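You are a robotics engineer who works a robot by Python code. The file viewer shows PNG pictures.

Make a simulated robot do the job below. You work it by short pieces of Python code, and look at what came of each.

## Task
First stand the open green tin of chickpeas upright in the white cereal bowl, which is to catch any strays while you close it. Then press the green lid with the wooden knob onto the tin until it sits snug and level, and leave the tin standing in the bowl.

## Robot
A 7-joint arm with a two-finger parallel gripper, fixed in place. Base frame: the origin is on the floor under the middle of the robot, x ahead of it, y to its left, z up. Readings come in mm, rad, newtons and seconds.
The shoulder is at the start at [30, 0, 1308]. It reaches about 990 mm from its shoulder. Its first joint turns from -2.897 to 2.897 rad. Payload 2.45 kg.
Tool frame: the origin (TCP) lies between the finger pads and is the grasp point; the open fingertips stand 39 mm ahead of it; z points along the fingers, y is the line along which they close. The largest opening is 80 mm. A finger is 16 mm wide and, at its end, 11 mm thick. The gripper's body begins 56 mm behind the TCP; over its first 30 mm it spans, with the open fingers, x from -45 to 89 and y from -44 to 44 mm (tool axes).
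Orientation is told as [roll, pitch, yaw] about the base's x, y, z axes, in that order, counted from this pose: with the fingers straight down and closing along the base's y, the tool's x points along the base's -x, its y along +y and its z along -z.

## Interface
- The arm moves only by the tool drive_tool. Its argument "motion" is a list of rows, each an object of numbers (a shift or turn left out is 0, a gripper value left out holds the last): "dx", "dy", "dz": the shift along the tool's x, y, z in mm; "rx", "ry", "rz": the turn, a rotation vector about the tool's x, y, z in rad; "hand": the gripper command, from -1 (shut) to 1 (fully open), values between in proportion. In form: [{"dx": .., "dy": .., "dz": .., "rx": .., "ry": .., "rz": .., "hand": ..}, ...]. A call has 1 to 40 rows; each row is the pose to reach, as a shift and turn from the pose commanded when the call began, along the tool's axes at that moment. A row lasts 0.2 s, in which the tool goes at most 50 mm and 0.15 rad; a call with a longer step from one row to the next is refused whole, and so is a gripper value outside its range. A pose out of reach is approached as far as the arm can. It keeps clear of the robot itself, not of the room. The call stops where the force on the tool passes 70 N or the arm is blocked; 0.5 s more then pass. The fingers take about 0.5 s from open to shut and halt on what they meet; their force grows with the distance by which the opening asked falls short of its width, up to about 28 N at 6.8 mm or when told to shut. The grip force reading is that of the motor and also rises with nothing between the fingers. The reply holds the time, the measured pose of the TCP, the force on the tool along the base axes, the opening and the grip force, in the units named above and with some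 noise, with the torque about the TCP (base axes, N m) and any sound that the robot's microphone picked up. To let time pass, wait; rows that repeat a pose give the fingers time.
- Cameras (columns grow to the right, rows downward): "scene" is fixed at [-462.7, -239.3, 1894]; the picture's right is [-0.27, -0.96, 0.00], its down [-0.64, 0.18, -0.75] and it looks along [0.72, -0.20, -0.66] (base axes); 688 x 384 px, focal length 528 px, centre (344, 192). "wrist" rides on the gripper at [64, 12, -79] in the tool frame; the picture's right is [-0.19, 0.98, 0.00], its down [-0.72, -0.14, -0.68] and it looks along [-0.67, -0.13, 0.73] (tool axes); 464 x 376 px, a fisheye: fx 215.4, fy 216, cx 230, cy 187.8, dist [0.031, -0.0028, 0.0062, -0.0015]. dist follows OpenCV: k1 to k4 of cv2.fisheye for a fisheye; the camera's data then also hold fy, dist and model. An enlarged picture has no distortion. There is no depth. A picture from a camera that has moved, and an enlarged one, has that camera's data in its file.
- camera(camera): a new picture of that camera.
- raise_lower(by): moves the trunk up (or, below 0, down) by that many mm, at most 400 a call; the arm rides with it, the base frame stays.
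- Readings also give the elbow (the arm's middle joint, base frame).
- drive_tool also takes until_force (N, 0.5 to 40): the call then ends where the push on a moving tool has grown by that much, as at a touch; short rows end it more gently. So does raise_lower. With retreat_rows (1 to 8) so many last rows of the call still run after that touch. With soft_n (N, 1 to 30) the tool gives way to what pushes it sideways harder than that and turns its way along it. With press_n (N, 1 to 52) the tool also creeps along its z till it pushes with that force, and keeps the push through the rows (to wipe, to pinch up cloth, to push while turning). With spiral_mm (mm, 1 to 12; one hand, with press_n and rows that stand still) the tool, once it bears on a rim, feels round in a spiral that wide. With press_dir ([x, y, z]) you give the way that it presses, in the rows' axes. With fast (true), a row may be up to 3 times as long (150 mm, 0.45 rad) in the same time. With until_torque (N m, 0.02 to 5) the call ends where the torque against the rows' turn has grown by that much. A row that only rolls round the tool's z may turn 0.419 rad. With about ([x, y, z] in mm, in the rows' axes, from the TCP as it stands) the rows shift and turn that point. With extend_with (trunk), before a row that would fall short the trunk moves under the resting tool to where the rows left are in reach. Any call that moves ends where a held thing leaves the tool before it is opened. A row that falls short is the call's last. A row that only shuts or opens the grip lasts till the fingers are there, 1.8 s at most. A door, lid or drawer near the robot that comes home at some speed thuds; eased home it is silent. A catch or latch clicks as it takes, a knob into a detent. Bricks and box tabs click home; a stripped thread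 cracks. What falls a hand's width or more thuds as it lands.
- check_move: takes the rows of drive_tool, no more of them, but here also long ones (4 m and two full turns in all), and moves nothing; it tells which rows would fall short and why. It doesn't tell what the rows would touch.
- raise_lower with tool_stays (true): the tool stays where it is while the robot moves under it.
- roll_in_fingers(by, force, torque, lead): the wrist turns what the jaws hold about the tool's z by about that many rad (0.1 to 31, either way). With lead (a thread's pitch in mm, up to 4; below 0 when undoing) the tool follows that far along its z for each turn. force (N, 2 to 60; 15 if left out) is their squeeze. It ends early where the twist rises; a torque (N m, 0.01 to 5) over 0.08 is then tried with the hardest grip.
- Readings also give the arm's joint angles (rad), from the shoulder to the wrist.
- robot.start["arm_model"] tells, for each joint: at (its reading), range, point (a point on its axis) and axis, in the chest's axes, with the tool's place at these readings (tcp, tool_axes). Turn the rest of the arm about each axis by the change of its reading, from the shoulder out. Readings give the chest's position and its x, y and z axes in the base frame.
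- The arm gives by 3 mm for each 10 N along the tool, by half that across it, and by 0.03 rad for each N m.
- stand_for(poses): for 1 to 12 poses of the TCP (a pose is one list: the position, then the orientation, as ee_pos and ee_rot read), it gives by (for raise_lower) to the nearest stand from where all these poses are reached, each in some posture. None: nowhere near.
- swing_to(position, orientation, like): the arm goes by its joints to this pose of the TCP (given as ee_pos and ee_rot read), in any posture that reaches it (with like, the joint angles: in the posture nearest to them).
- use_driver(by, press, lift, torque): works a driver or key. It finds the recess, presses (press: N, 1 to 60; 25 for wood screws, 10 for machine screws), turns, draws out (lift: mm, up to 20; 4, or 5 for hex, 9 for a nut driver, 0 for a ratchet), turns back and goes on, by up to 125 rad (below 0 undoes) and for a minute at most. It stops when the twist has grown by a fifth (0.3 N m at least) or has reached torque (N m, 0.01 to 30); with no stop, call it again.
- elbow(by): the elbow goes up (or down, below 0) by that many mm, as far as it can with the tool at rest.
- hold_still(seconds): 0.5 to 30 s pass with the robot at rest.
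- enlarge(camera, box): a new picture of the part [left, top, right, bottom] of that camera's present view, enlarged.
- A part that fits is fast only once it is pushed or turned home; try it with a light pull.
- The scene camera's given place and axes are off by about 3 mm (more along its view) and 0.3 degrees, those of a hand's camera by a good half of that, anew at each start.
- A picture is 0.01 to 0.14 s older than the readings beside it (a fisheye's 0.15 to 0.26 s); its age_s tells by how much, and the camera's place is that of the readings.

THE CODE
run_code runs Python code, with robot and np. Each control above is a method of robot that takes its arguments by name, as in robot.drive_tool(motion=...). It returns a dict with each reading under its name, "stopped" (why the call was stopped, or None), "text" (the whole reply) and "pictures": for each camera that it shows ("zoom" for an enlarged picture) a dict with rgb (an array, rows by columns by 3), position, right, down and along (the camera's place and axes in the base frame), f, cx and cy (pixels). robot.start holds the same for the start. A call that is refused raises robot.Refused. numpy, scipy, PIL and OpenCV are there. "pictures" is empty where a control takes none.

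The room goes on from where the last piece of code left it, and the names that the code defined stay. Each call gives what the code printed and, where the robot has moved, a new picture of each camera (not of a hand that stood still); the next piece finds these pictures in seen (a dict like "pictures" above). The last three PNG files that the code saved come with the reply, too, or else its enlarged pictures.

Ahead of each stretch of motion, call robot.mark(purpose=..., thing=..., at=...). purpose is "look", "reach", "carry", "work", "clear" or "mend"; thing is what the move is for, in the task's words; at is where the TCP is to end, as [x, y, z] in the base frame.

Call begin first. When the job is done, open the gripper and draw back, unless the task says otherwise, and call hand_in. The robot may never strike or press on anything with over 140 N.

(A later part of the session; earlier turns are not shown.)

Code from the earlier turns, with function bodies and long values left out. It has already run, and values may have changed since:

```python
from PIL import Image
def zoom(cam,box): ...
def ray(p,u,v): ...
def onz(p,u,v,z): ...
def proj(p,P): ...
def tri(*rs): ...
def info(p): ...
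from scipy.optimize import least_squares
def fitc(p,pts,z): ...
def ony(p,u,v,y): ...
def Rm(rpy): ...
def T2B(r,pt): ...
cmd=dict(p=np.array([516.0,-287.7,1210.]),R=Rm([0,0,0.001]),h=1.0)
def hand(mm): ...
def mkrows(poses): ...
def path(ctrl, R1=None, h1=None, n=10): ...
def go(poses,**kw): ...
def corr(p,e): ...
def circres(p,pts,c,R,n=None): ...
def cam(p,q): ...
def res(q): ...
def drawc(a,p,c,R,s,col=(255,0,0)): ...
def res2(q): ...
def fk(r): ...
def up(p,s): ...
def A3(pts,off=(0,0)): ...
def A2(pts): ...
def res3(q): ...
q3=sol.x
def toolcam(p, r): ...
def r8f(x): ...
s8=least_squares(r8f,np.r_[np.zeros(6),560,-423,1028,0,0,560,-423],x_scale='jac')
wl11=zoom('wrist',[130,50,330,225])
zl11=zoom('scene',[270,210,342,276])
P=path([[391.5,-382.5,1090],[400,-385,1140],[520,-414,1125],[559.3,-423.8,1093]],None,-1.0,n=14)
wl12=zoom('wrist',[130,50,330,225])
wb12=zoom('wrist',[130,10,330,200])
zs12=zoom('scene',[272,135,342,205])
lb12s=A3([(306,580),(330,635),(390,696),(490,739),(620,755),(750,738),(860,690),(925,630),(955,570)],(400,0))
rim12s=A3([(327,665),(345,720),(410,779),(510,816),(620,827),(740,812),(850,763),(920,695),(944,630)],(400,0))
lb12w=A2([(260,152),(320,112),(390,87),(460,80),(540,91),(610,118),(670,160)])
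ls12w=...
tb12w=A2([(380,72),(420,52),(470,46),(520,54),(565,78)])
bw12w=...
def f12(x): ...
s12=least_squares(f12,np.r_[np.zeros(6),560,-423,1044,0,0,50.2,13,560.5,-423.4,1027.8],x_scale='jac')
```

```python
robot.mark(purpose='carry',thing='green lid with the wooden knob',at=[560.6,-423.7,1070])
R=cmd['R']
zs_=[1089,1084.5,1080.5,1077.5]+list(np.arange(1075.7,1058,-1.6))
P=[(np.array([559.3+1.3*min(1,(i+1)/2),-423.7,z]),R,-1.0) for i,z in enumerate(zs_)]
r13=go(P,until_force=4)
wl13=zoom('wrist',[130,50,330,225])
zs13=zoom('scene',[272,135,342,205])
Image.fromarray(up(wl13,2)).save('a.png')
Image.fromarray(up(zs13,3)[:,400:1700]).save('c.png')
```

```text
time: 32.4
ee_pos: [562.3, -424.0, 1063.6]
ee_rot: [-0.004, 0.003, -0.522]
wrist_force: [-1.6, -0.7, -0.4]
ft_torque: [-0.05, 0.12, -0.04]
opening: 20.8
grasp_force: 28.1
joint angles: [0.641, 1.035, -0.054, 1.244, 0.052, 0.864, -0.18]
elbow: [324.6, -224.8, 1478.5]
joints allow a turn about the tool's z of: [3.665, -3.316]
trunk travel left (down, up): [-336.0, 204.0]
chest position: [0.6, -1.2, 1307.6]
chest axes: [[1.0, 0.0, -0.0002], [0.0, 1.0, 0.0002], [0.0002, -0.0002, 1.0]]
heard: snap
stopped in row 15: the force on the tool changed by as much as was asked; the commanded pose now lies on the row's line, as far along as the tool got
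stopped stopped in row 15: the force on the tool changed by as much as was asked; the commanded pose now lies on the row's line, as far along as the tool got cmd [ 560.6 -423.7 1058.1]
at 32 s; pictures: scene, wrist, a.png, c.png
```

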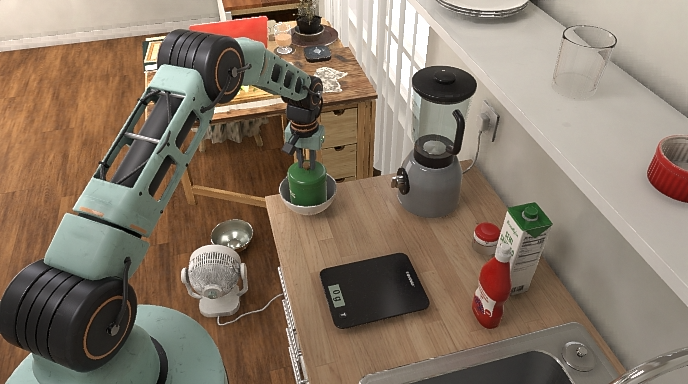

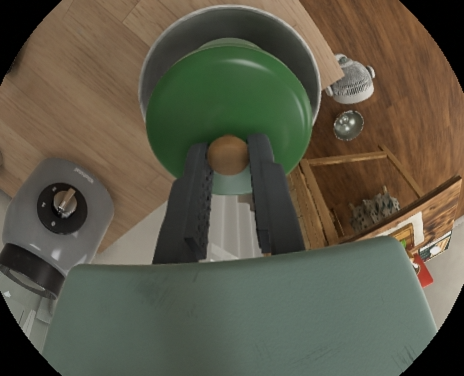

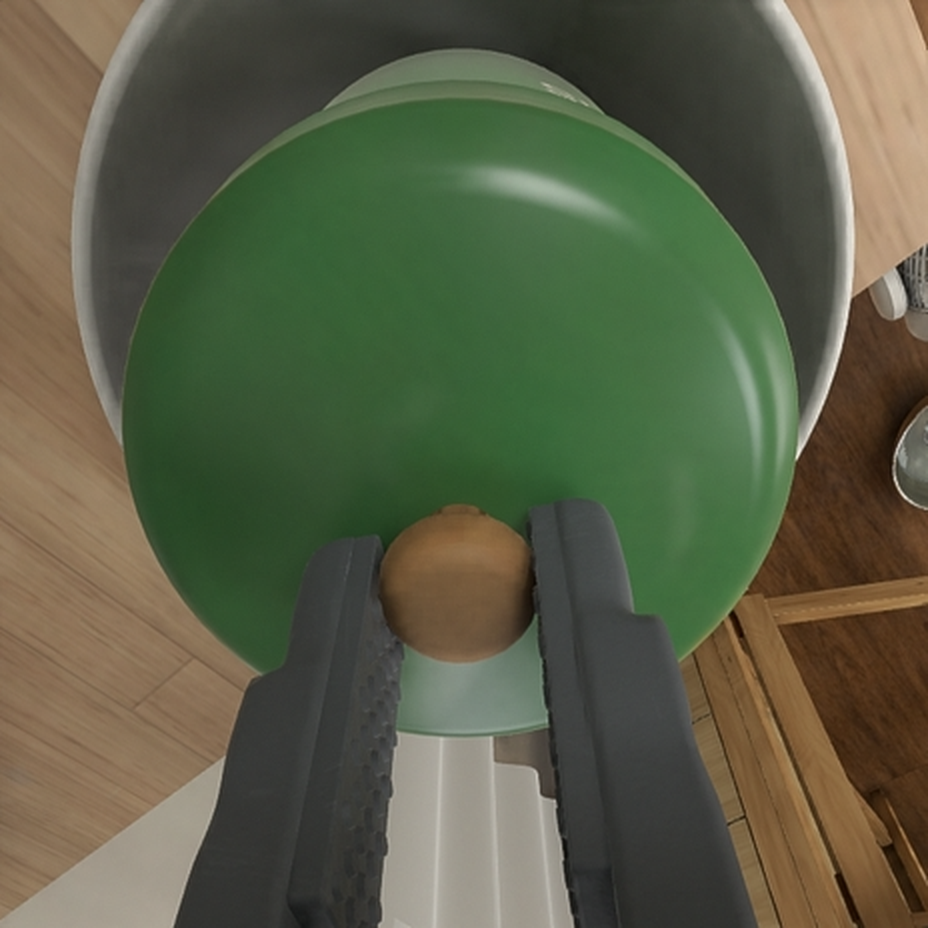

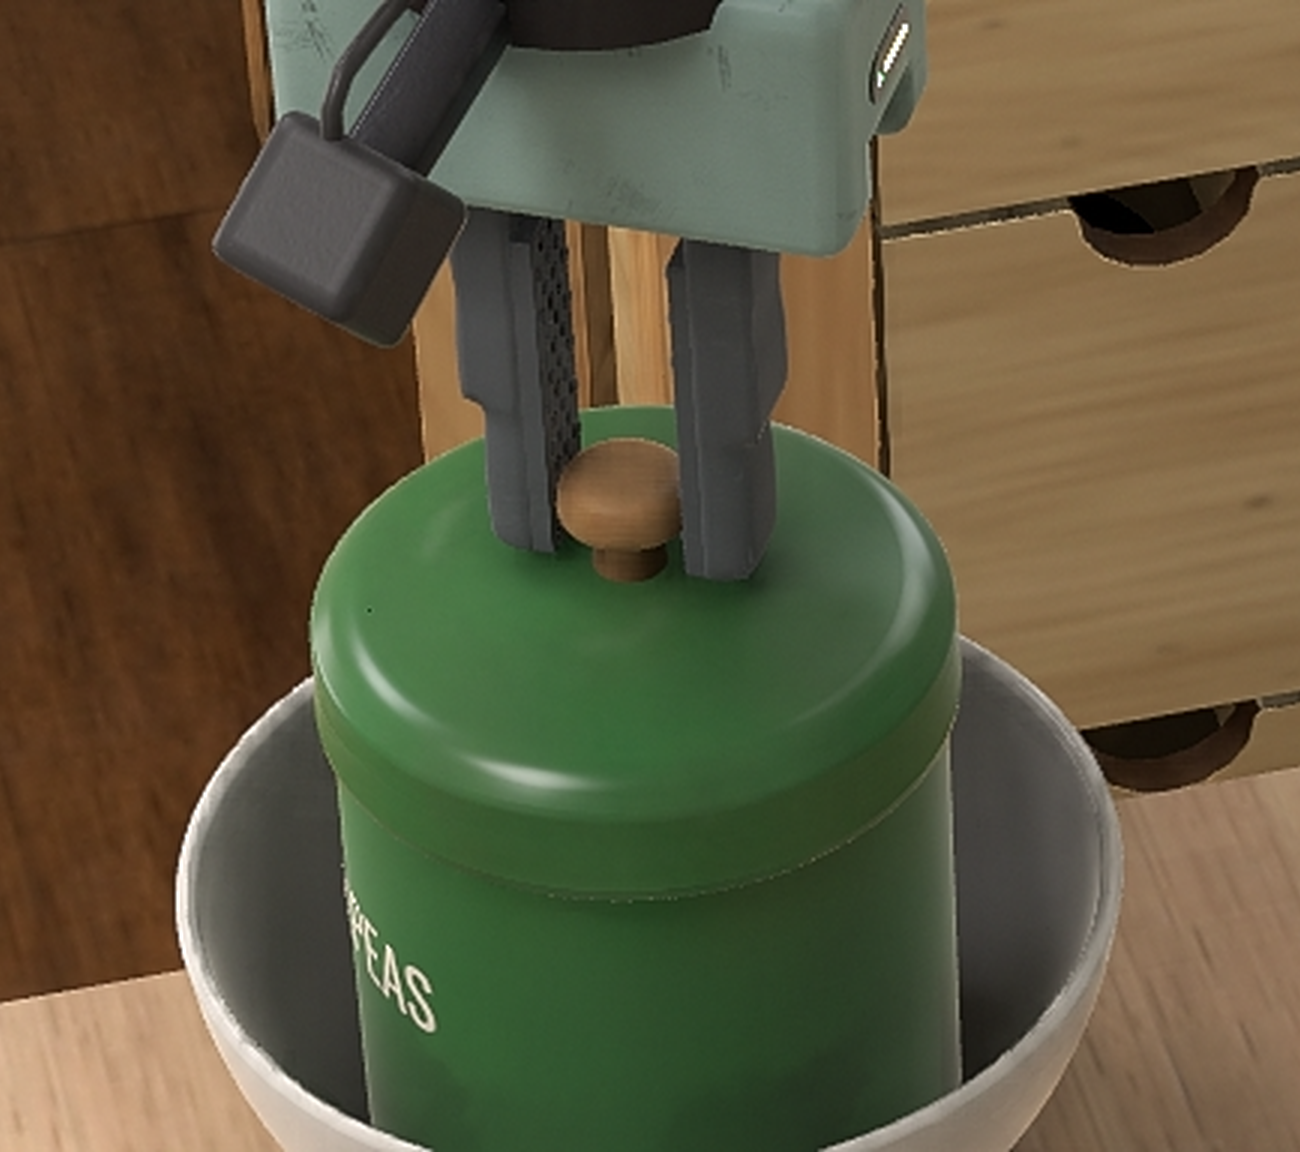

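```python
cmd['p']=np.array([560.6,-423.7,1063.0])
robot.mark(purpose='work',thing='green lid with the wooden knob',at=[560,-423.7,1061])
p=cmd['p']+[-0.7,0,0]
r14=go([(p,R,-1.0)]*9,press_n=28)
wl14=zoom('wrist',[130,50,330,225])
zs14=zoom('scene',[272,135,342,205])
Image.fromarray(up(wl14,2)).save('a.png')
Image.fromarray(up(zs14,3)[:,400:1700]).save('c.png')
```

```text
time: 34.3
ee_pos: [561.9, -423.8, 1063.3]
ee_rot: [-0.008, -0.005, -0.522]
wrist_force: [-2.6, 0.9, 27.6]
mean force: [-3.25, -0.27, 23.92]
ft_torque: [0.06, 0.14, 0.01]
opening: 20.8
grasp_force: 27.7
joint angles: [0.642, 1.038, -0.052, 1.241, 0.052, 0.859, -0.182]
elbow: [325.7, -223.2, 1480.8]
joints allow a turn about the tool's z of: [3.665, -3.316]
trunk travel left (down, up): [-336.0, 204.0]
chest position: [-1.9, 1.7, 1307.8]
chest axes: [[1.0, 0.0, 0.0013], [0.0, 1.0, -0.0009], [-0.0013, 0.0009, 1.0]]
stopped None cmd [ 559.9 -423.7 1063. ]
at 34 s; pictures: scene, wrist, a.png, c.png
```

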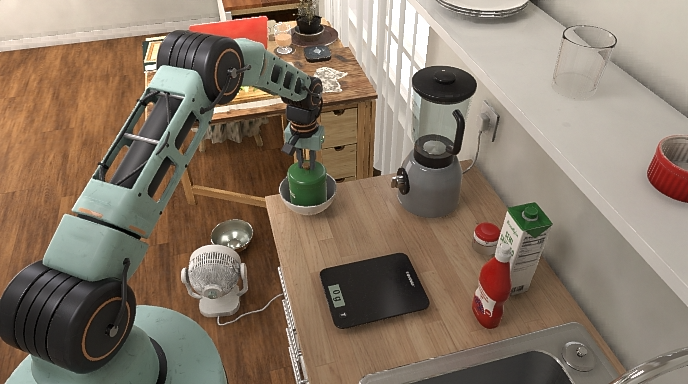

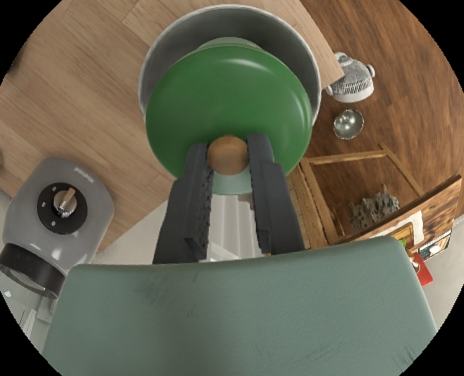

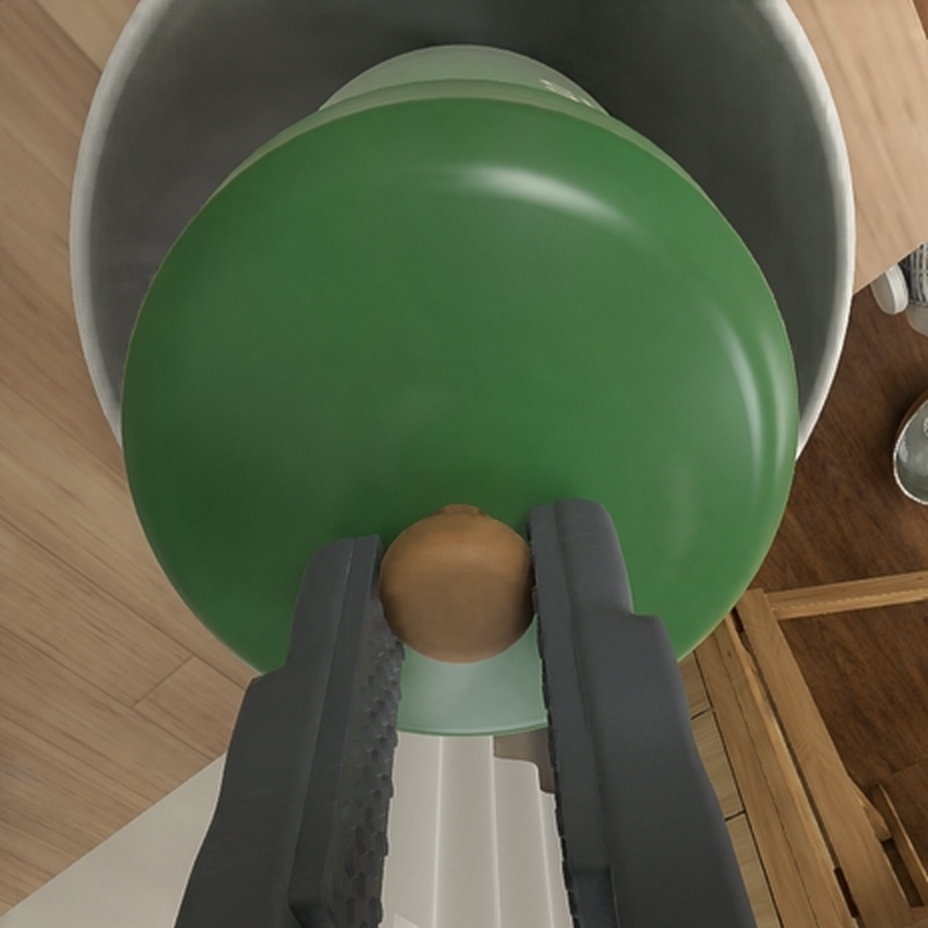

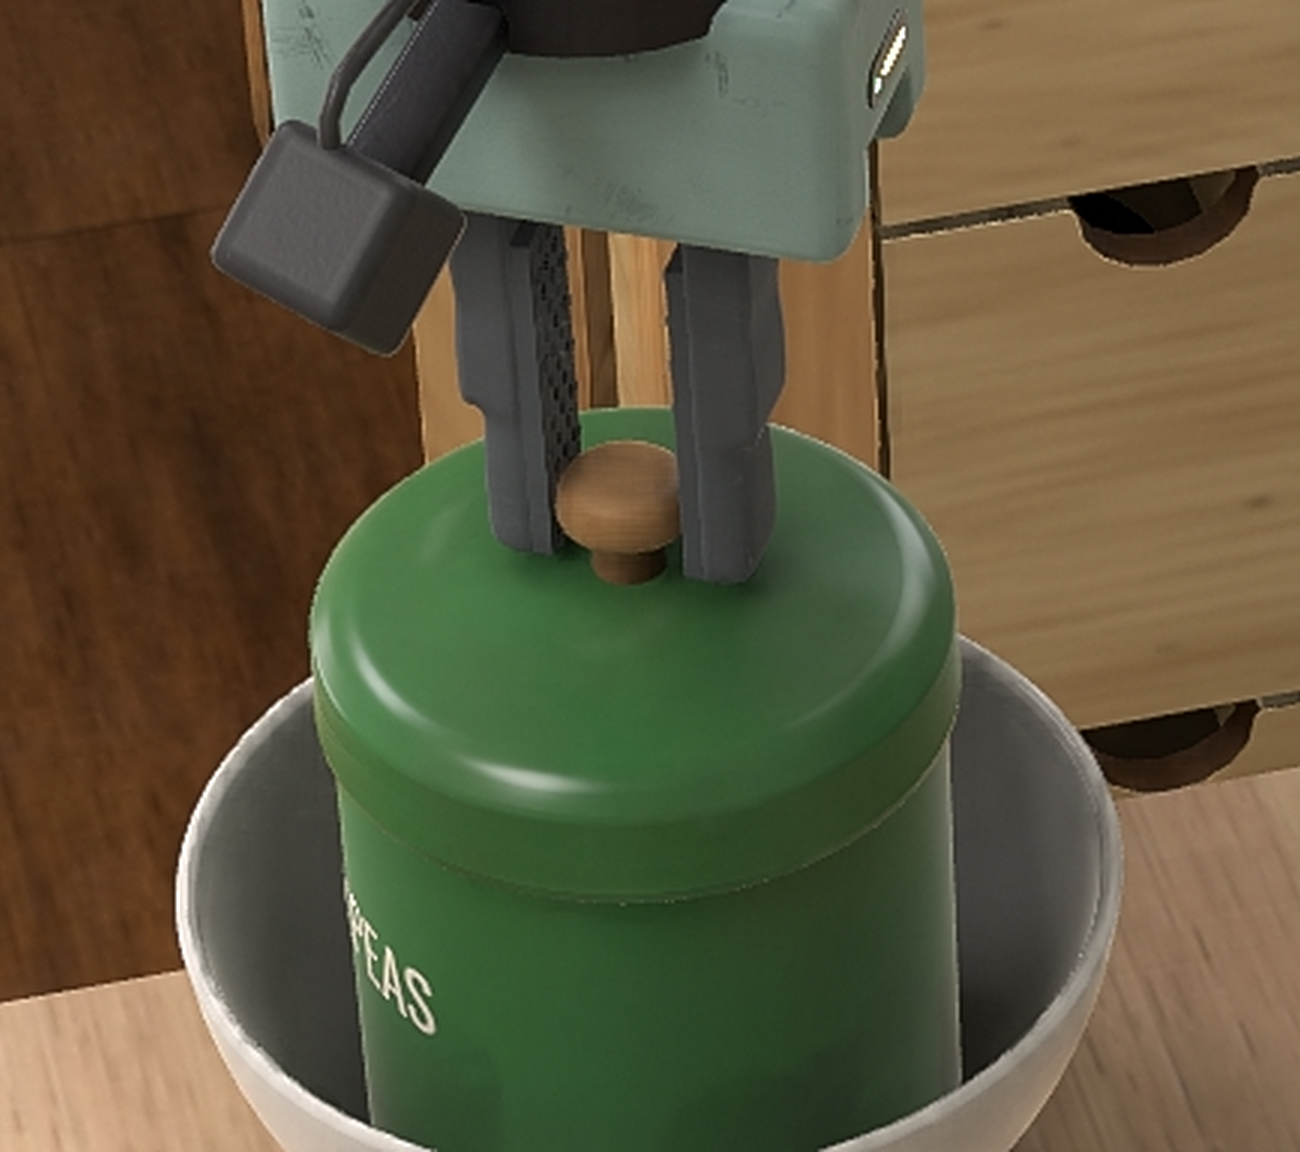

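```python
cmd['p']=np.array([559.9,-423.7,1054.6])
robot.mark(purpose='work',thing='green lid with the wooden knob',at=[560,-423.7,1066])
P=path([[559.6,-423.7,1067]],None,-1.0,n=5)
r15=go(P+[P[-1]]*3)
zs15=zoom('scene',[272,135,342,205])
Image.fromarray(up(zs15,3)[:,400:1700]).save('c.png')
```

```text
time: 36.0
ee_pos: [562.0, -424.0, 1063.5]
ee_rot: [-0.006, -0.003, -0.522]
wrist_force: [-0.2, -0.1, 4.1]
mean force: [-0.04, -0.48, 4.04]
ft_torque: [-0.07, -0.01, 0.0]
opening: 20.8
grasp_force: 28.1
joint angles: [0.642, 1.033, -0.052, 1.248, 0.054, 0.859, -0.183]
elbow: [325.4, -220.2, 1479.1]
joints allow a turn about the tool's z of: [3.665, -3.316]
trunk travel left (down, up): [-336.0, 204.0]
chest position: [1.4, 0.3, 1308.1]
chest axes: [[1.0, 0.0, -0.0001], [0.0, 1.0, 0.0], [0.0001, 0.0, 1.0]]
stopped None cmd [ 559.6 -423.7 1067. ]
at 36 s; pictures: scene, wrist, c.png
```

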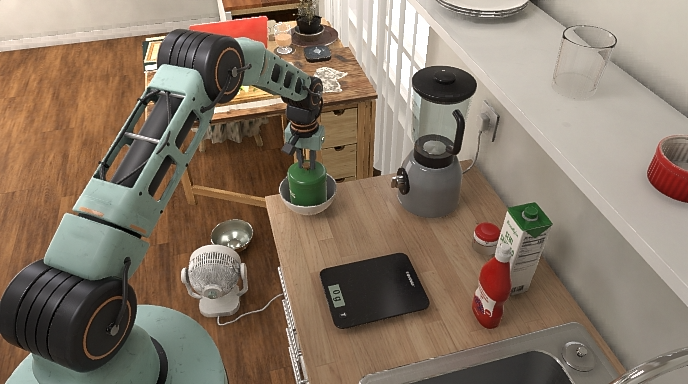

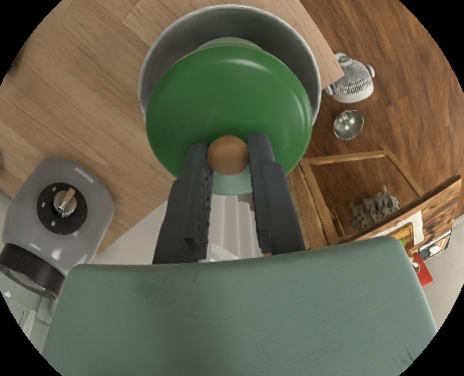

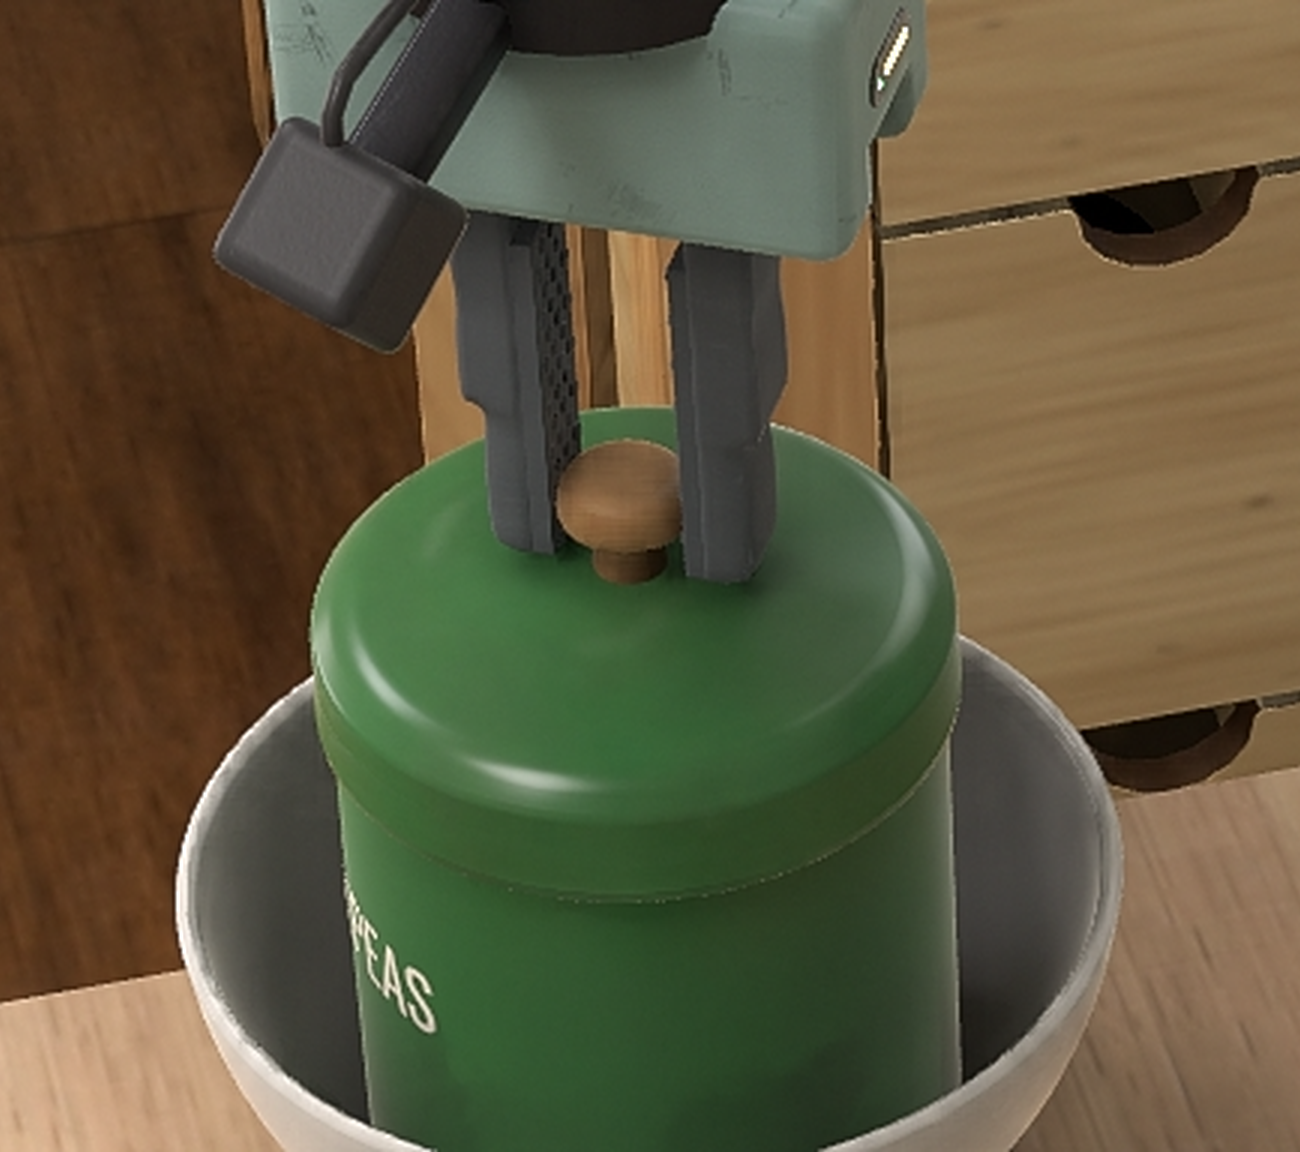

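```python
cmd['p']=np.array([559.6,-423.7,1061.0])
P=path([[559.6,-423.7,1068]],None,-1.0,n=3)
r16=go(P+[P[-1]]*3)
zs16=zoom('scene',[272,135,342,205])
Image.fromarray(up(zs16,3)[:,400:1700]).save('c.png')
```

```text
time: 37.3
ee_pos: [560.7, -424.3, 1069.5]
ee_rot: [-0.003, 0.001, -0.521]
wrist_force: [-0.2, 0.0, 0.1]
mean force: [0.07, 0.16, -0.26]
ft_torque: [0.01, 0.03, 0.01]
opening: 20.8
grasp_force: 27.8
joint angles: [0.646, 1.025, -0.051, 1.25, 0.054, 0.869, -0.185]
elbow: [321.5, -220.9, 1486.6]
joints allow a turn about the tool's z of: [3.665, -3.316]
trunk travel left (down, up): [-336.0, 204.0]
chest position: [1.7, 0.1, 1308.1]
chest axes: [[1.0, 0.0, -0.0004], [0.0, 1.0, 0.0001], [0.0004, -0.0001, 1.0]]
heard: pop
stopped None cmd [ 559.6 -423.7 1068. ]
at 37 s; pictures: scene, wrist, c.png
```

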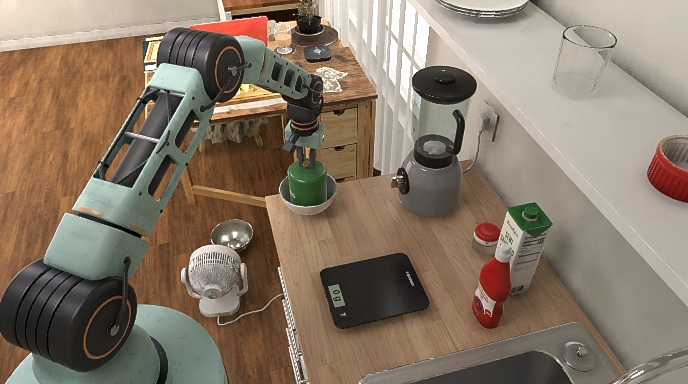

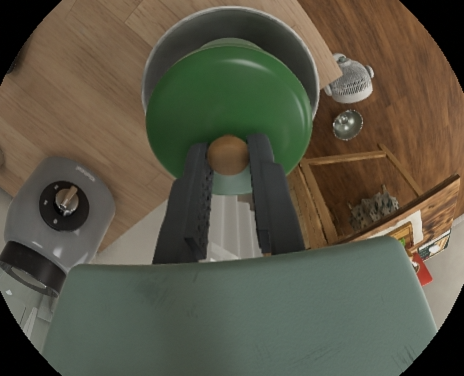

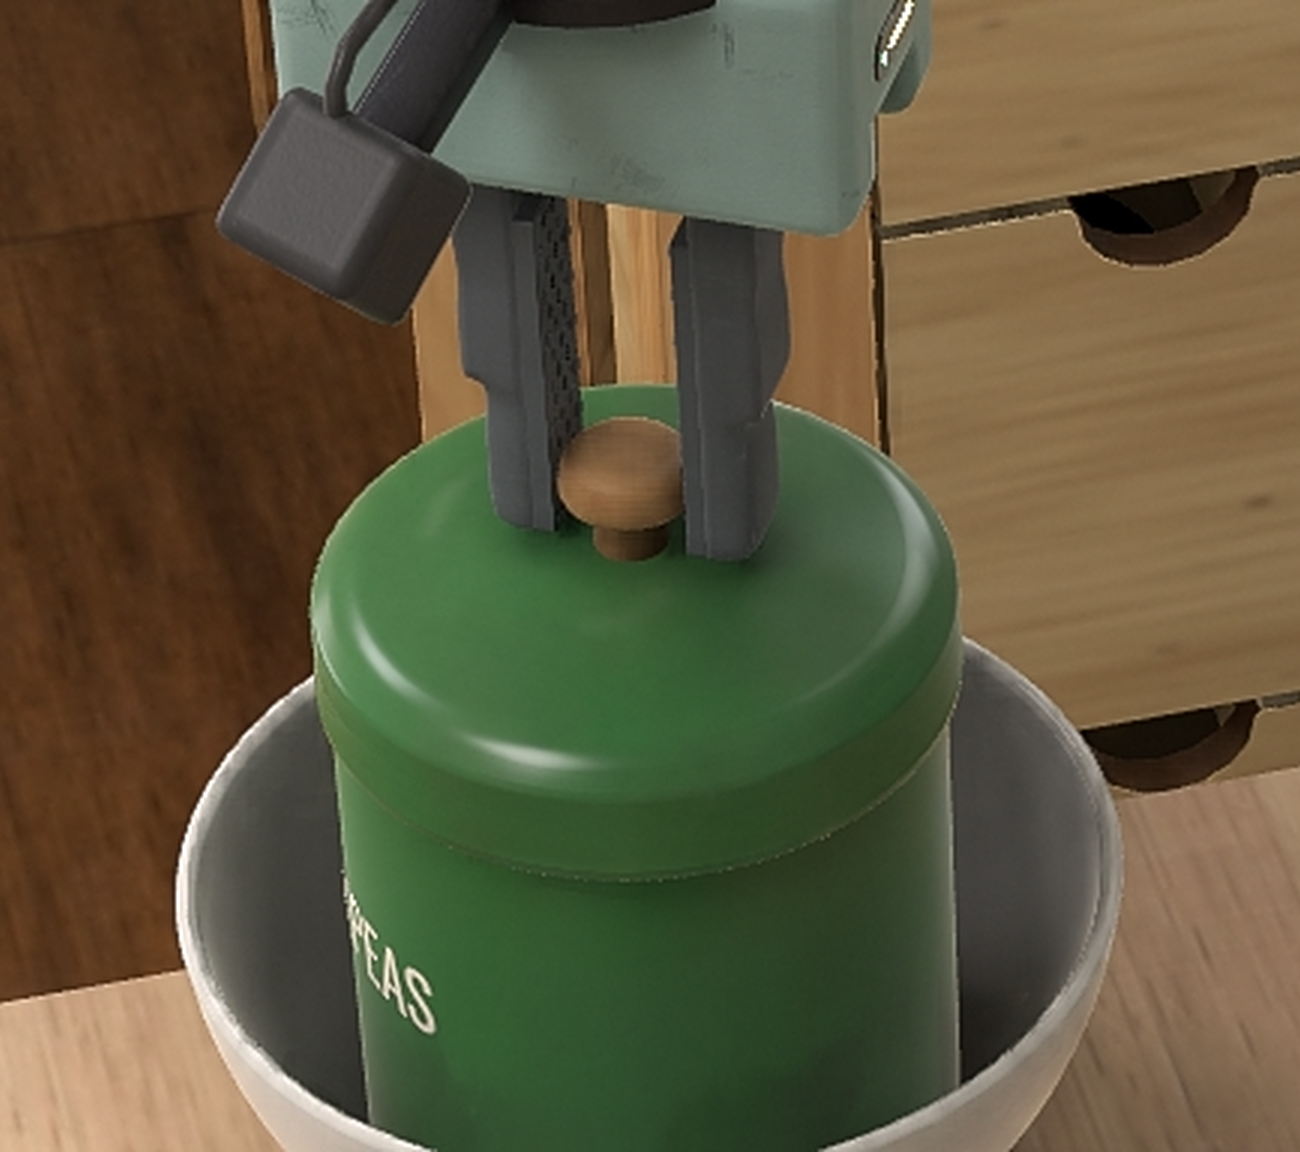

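```python
robot.mark(purpose='mend',thing='green lid with the wooden knob',at=[560,-423.6,1063])
P=path([[559.6,-423.6,1090]],None,-1.0,n=4)
r17=go(P+[P[-1]]*2)
zs17=zoom('scene',[272,135,342,205])
Image.fromarray(up(zs17,3)[:,400:1700]).save('c.png')
```

```text
time: 38.6
ee_pos: [560.4, -422.1, 1091.3]
ee_rot: [-0.005, 0.001, -0.521]
wrist_force: [0.7, 0.4, -0.1]
mean force: [0.01, -0.05, -0.27]
ft_torque: [0.0, -0.03, 0.02]
opening: 20.8
grasp_force: 28.0
joint angles: [0.642, 0.99, -0.054, 1.255, 0.052, 0.899, -0.183]
elbow: [317.3, -218.4, 1496.6]
joints allow a turn about the tool's z of: [3.665, -3.316]
trunk travel left (down, up): [-336.0, 204.0]
chest position: [1.6, 0.1, 1308.1]
chest axes: [[1.0, 0.0, -0.0003], [0.0, 1.0, 0.0002], [0.0003, -0.0002, 1.0]]
stopped None cmd [ 559.6 -423.6 1090. ]
at 39 s; pictures: scene, wrist, c.png
```

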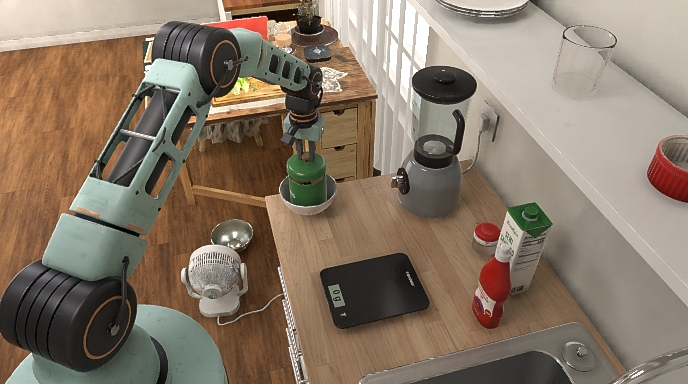

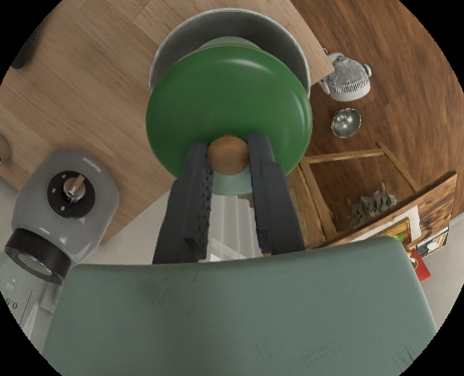

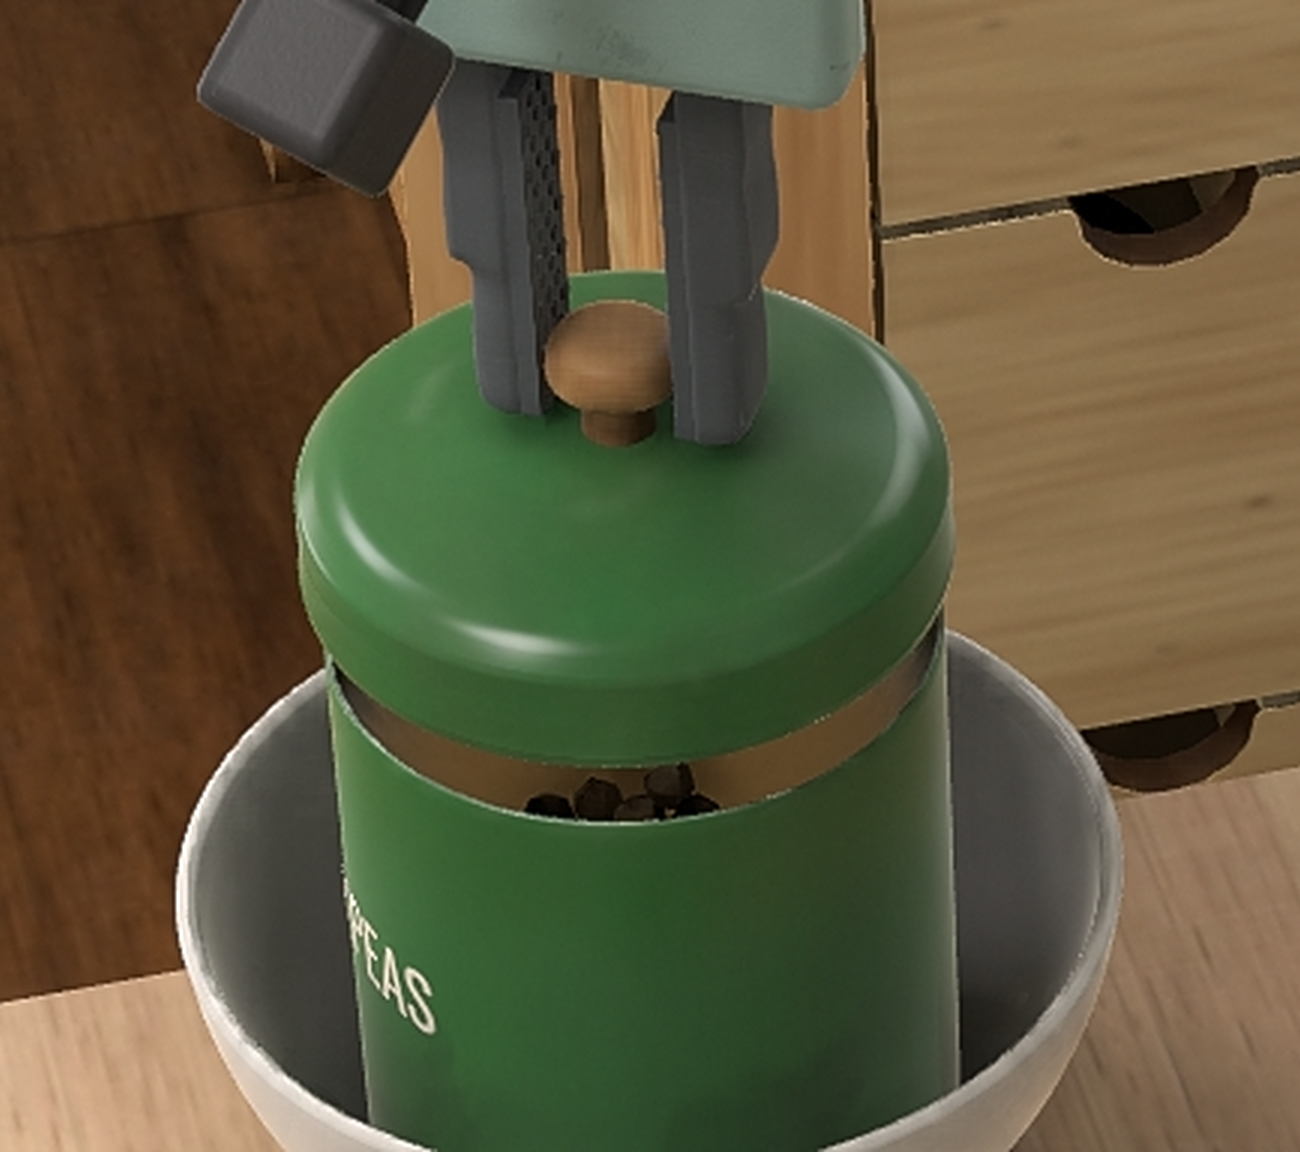

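```python
zs_=[1086,1081.5,1077.5,1074.5,1072,1069.5,1067,1065]
P=[(np.array([560.0,-424.1,z]),R,-1.0) for z in zs_]
r18=go(P,until_force=5)
if r18['stopped'] is None:
    robot.mark(purpose='work',thing='green lid with the wooden knob',at=[560,-424,1062])
    P=path([[559.6,-424.0,1043.5]],None,-1.0,n=8)
    r19=go(P+[P[-1]]*2)
zs19=zoom('scene',[272,135,342,205])
Image.fromarray(up(zs19,3)[:,400:1700]).save('c.png')
```

```text
time: 40.7
ee_pos: [559.8, -423.4, 1066.2]
ee_rot: [-0.005, 0.003, -0.521]
wrist_force: [0.6, 0.7, -0.3]
ft_torque: [-0.05, -0.01, 0.0]
opening: 20.8
grasp_force: 27.6
joint angles: [0.644, 1.03, -0.052, 1.25, 0.054, 0.864, -0.185]
elbow: [322.1, -221.4, 1483.4]
joints allow a turn about the tool's z of: [3.665, -3.316]
trunk travel left (down, up): [-336.0, 204.0]
chest position: [1.7, 0.1, 1308.1]
chest axes: [[1.0, 0.0, -0.0004], [0.0, 1.0, 0.0002], [0.0004, -0.0002, 1.0]]
stopped None cmd [ 560.  -424.1 1065. ]
time: 42.8
ee_pos: [561.2, -425.0, 1061.9]
ee_rot: [-0.004, -0.006, -0.522]
wrist_force: [-3.3, 1.6, 36.9]
mean force: [-3.9, 1.63, 37.7]
ft_torque: [0.11, 0.18, -0.05]
opening: 20.8
grasp_force: 28.2
joint angles: [0.644, 1.042, -0.052, 1.236, 0.056, 0.859, -0.183]
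elbow: [325.6, -222.6, 1478.6]
joints allow a turn about the tool's z of: [3.665, -3.316]
trunk travel left (down, up): [-336.0, 204.0]
chest position: [-1.9, 1.8, 1307.9]
chest axes: [[1.0, 0.0, 0.0019], [0.0, 1.0, -0.0015], [-0.0019, 0.0015, 1.0]]
heard: snap
stopped None cmd [ 559.6 -424.  1043.5]
at 43 s; pictures: scene, wrist, c.png
```

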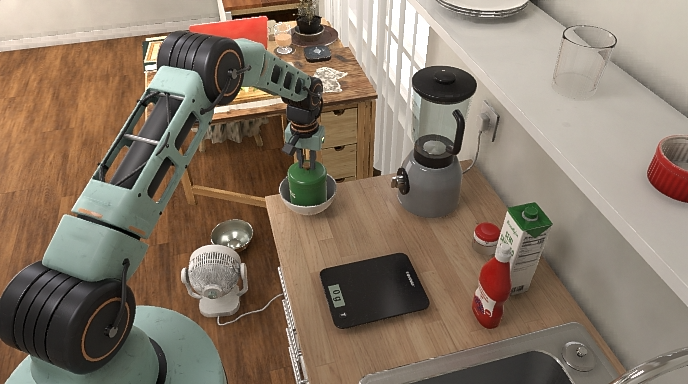

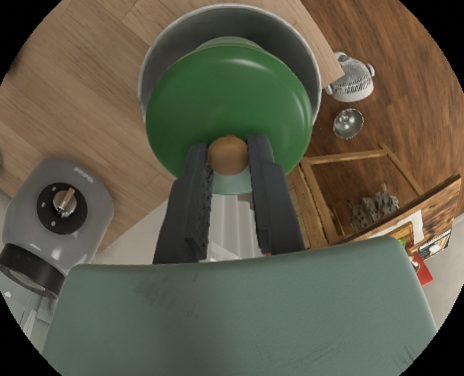

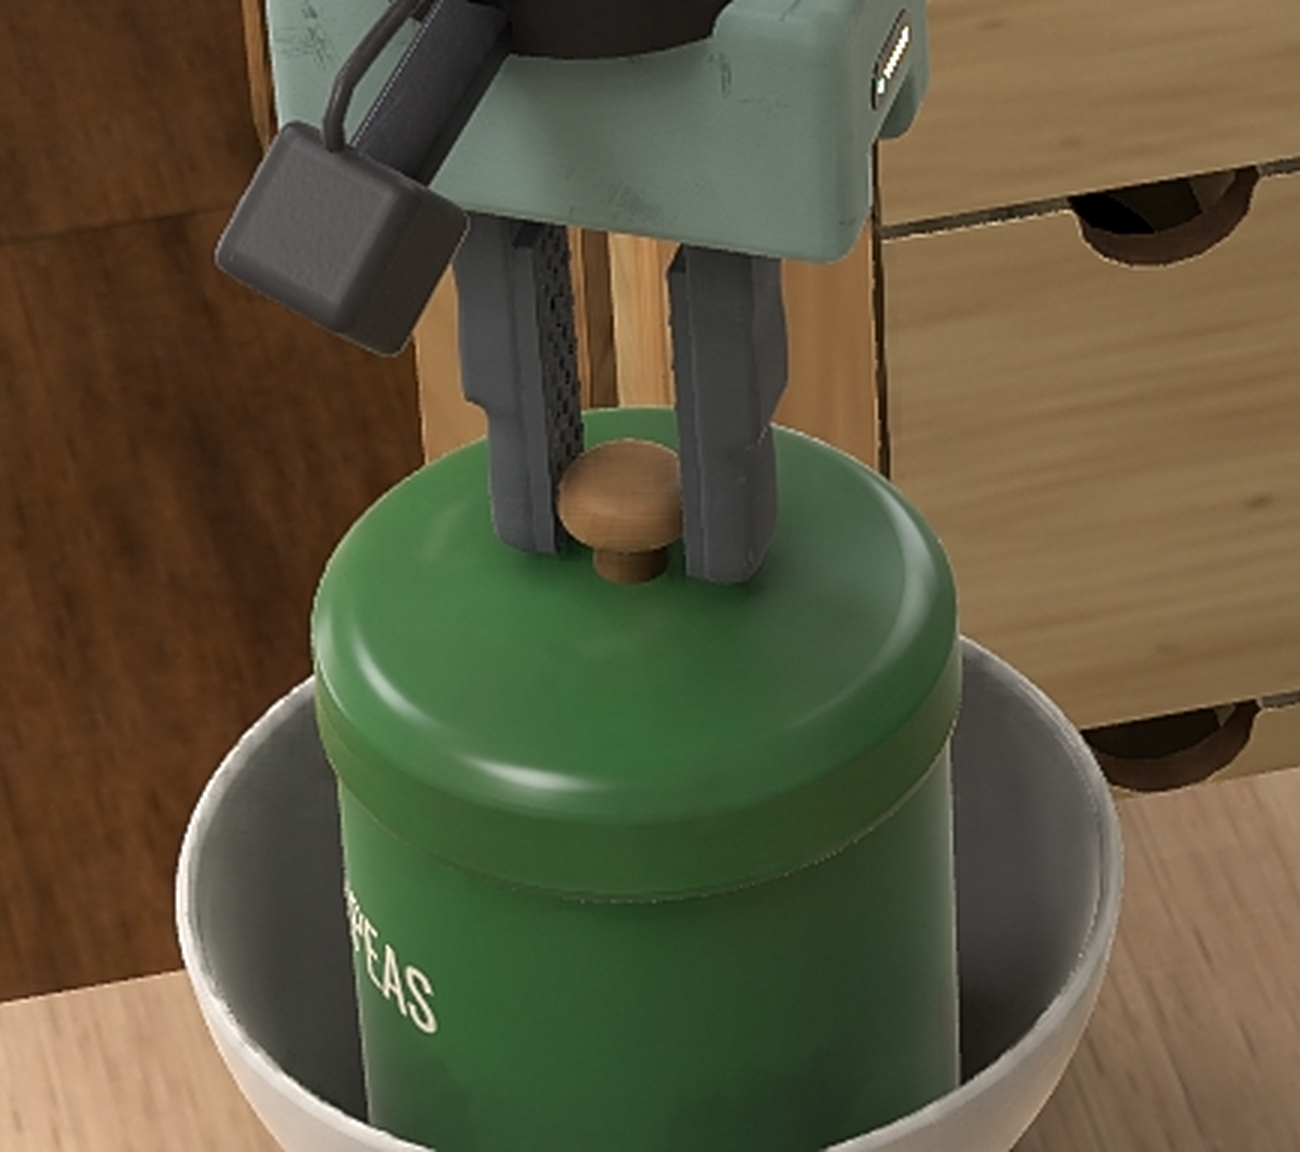

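```python
robot.mark(purpose='work',thing='green lid with the wooden knob',at=[560,-424,1063.5])
P=path([[559.6,-424.0,1061.7]],None,-1.0,n=6)
r20=go(P+[P[-1]]*4)
f=r20['mean force'][2]
if 'heard' not in r20['text'] and f>-0.8:
    d=min((f+1.1)/2.0,2.0);print('step',d)
    P=path([cmd['p']+[0,0,d]],None,-1.0,n=3)
    r21=go(P+[P[-1]]*4)
```

```text
time: 44.9
ee_pos: [561.0, -424.9, 1062.1]
ee_rot: [-0.004, -0.002, -0.522]
wrist_force: [1.0, 0.0, 2.7]
mean force: [1.16, -0.12, 2.9]
ft_torque: [-0.09, -0.04, -0.01]
opening: 20.8
grasp_force: 28.1
joint angles: [0.642, 1.033, -0.052, 1.248, 0.056, 0.857, -0.183]
elbow: [323.5, -221.2, 1480.1]
joints allow a turn about the tool's z of: [3.665, -3.316]
trunk travel left (down, up): [-336.0, 204.0]
chest position: [-0.7, -0.9, 1307.9]
chest axes: [[1.0, 0.0, -0.0003], [0.0, 1.0, 0.0], [0.0003, 0.0, 1.0]]
stopped None cmd [ 559.6 -424.  1061.7]
step 2.0
time: 46.9
ee_pos: [560.8, -424.9, 1062.1]
ee_rot: [-0.003, 0.001, -0.52]
wrist_force: [2.7, -0.6, -0.9]
mean force: [1.5, -0.02, -1.31]
ft_torque: [0.0, -0.04, 0.01]
opening: 20.8
grasp_force: 28.0
joint angles: [0.644, 1.033, -0.052, 1.248, 0.056, 0.86, -0.185]
elbow: [323.5, -221.2, 1480.1]
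joints allow a turn about the tool's z of: [3.665, -3.316]
trunk travel left (down, up): [-336.0, 204.0]
chest position: [-0.5, -1.1, 1307.9]
chest axes: [[1.0, 0.0, -0.0005], [0.0, 1.0, 0.0002], [0.0005, -0.0002, 1.0]]
stopped None cmd [ 559.6 -424.  1063.7]
at 47 s; pictures: scene, wrist
```

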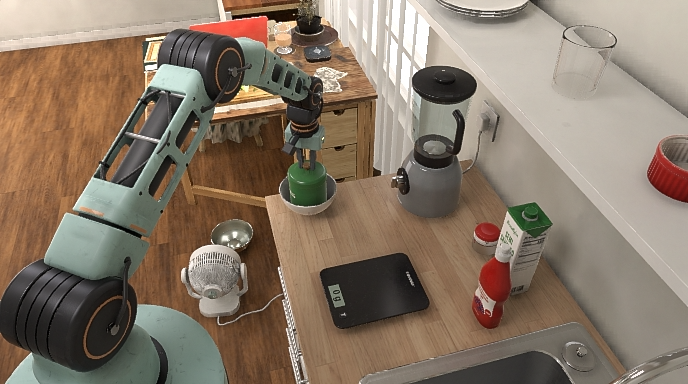

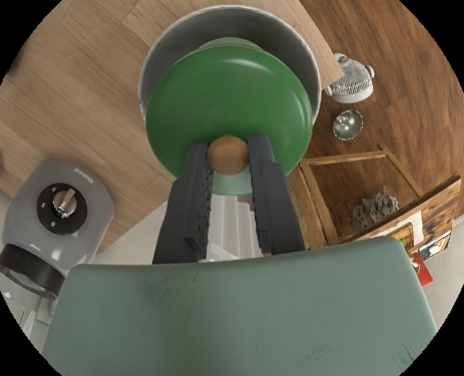

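```python
robot.mark(purpose='clear',thing='green lid with the wooden knob',at=[545,-390,1200])
p=cmd['p']+[0.6,0,-0.9]
r22=go([(p,R,-1.0),(p,R,hand(36))])
r23=go(path([p+[0,0,90],[545,-390,1200]],None,1.0,n=7))
zs23=zoom('scene',[272,145,342,220])
wl23=zoom('wrist',[130,20,290,170])
zall=zoom('scene',[250,130,590,345])
Image.fromarray(up(zs23,3)[:,400:1700]).save('c.png')
Image.fromarray(up(wl23,2)).save('a.png')
Image.fromarray(up(zall,2)).save('b.png')
```

```text
time: 47.8
ee_pos: [559.9, -423.9, 1065.8]
ee_rot: [0.0, 0.0, -0.522]
wrist_force: [-1.3, -0.3, 6.2]
ft_torque: [0.07, 0.01, -0.01]
opening: 34.9
grasp_force: 0.1
joint angles: [0.648, 1.031, -0.051, 1.243, 0.058, 0.866, -0.188]
elbow: [323.4, -221.3, 1483.0]
joints allow a turn about the tool's z of: [3.665, -3.316]
trunk travel left (down, up): [-336.0, 204.0]
chest position: [-1.1, -0.8, 1308.0]
chest axes: [[1.0, 0.0, 0.0], [0.0, 1.0, -0.0001], [0.0, 0.0001, 1.0]]
stopped None cmd [ 560.2 -424.  1062.8]
time: 49.8
ee_pos: [544.1, -387.9, 1200.4]
ee_rot: [0.0, -0.002, -0.522]
wrist_force: [0.9, -0.5, -0.7]
ft_torque: [0.03, -0.02, 0.02]
opening: 77.5
grasp_force: 0.1
joint angles: [0.611, 0.759, -0.061, 1.388, 0.051, 0.991, -0.159]
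elbow: [282.2, -179.1, 1577.1]
joints allow a turn about the tool's z of: [3.665, -3.491]
trunk travel left (down, up): [-336.0, 204.0]
chest position: [-0.6, -1.0, 1307.9]
chest axes: [[1.0, 0.0, -0.0004], [0.0, 1.0, 0.0001], [0.0004, -0.0001, 1.0]]
stopped None cmd [ 545. -390. 1200.]
at 50 s; pictures: scene, wrist, c.png, a.png, b.png
```

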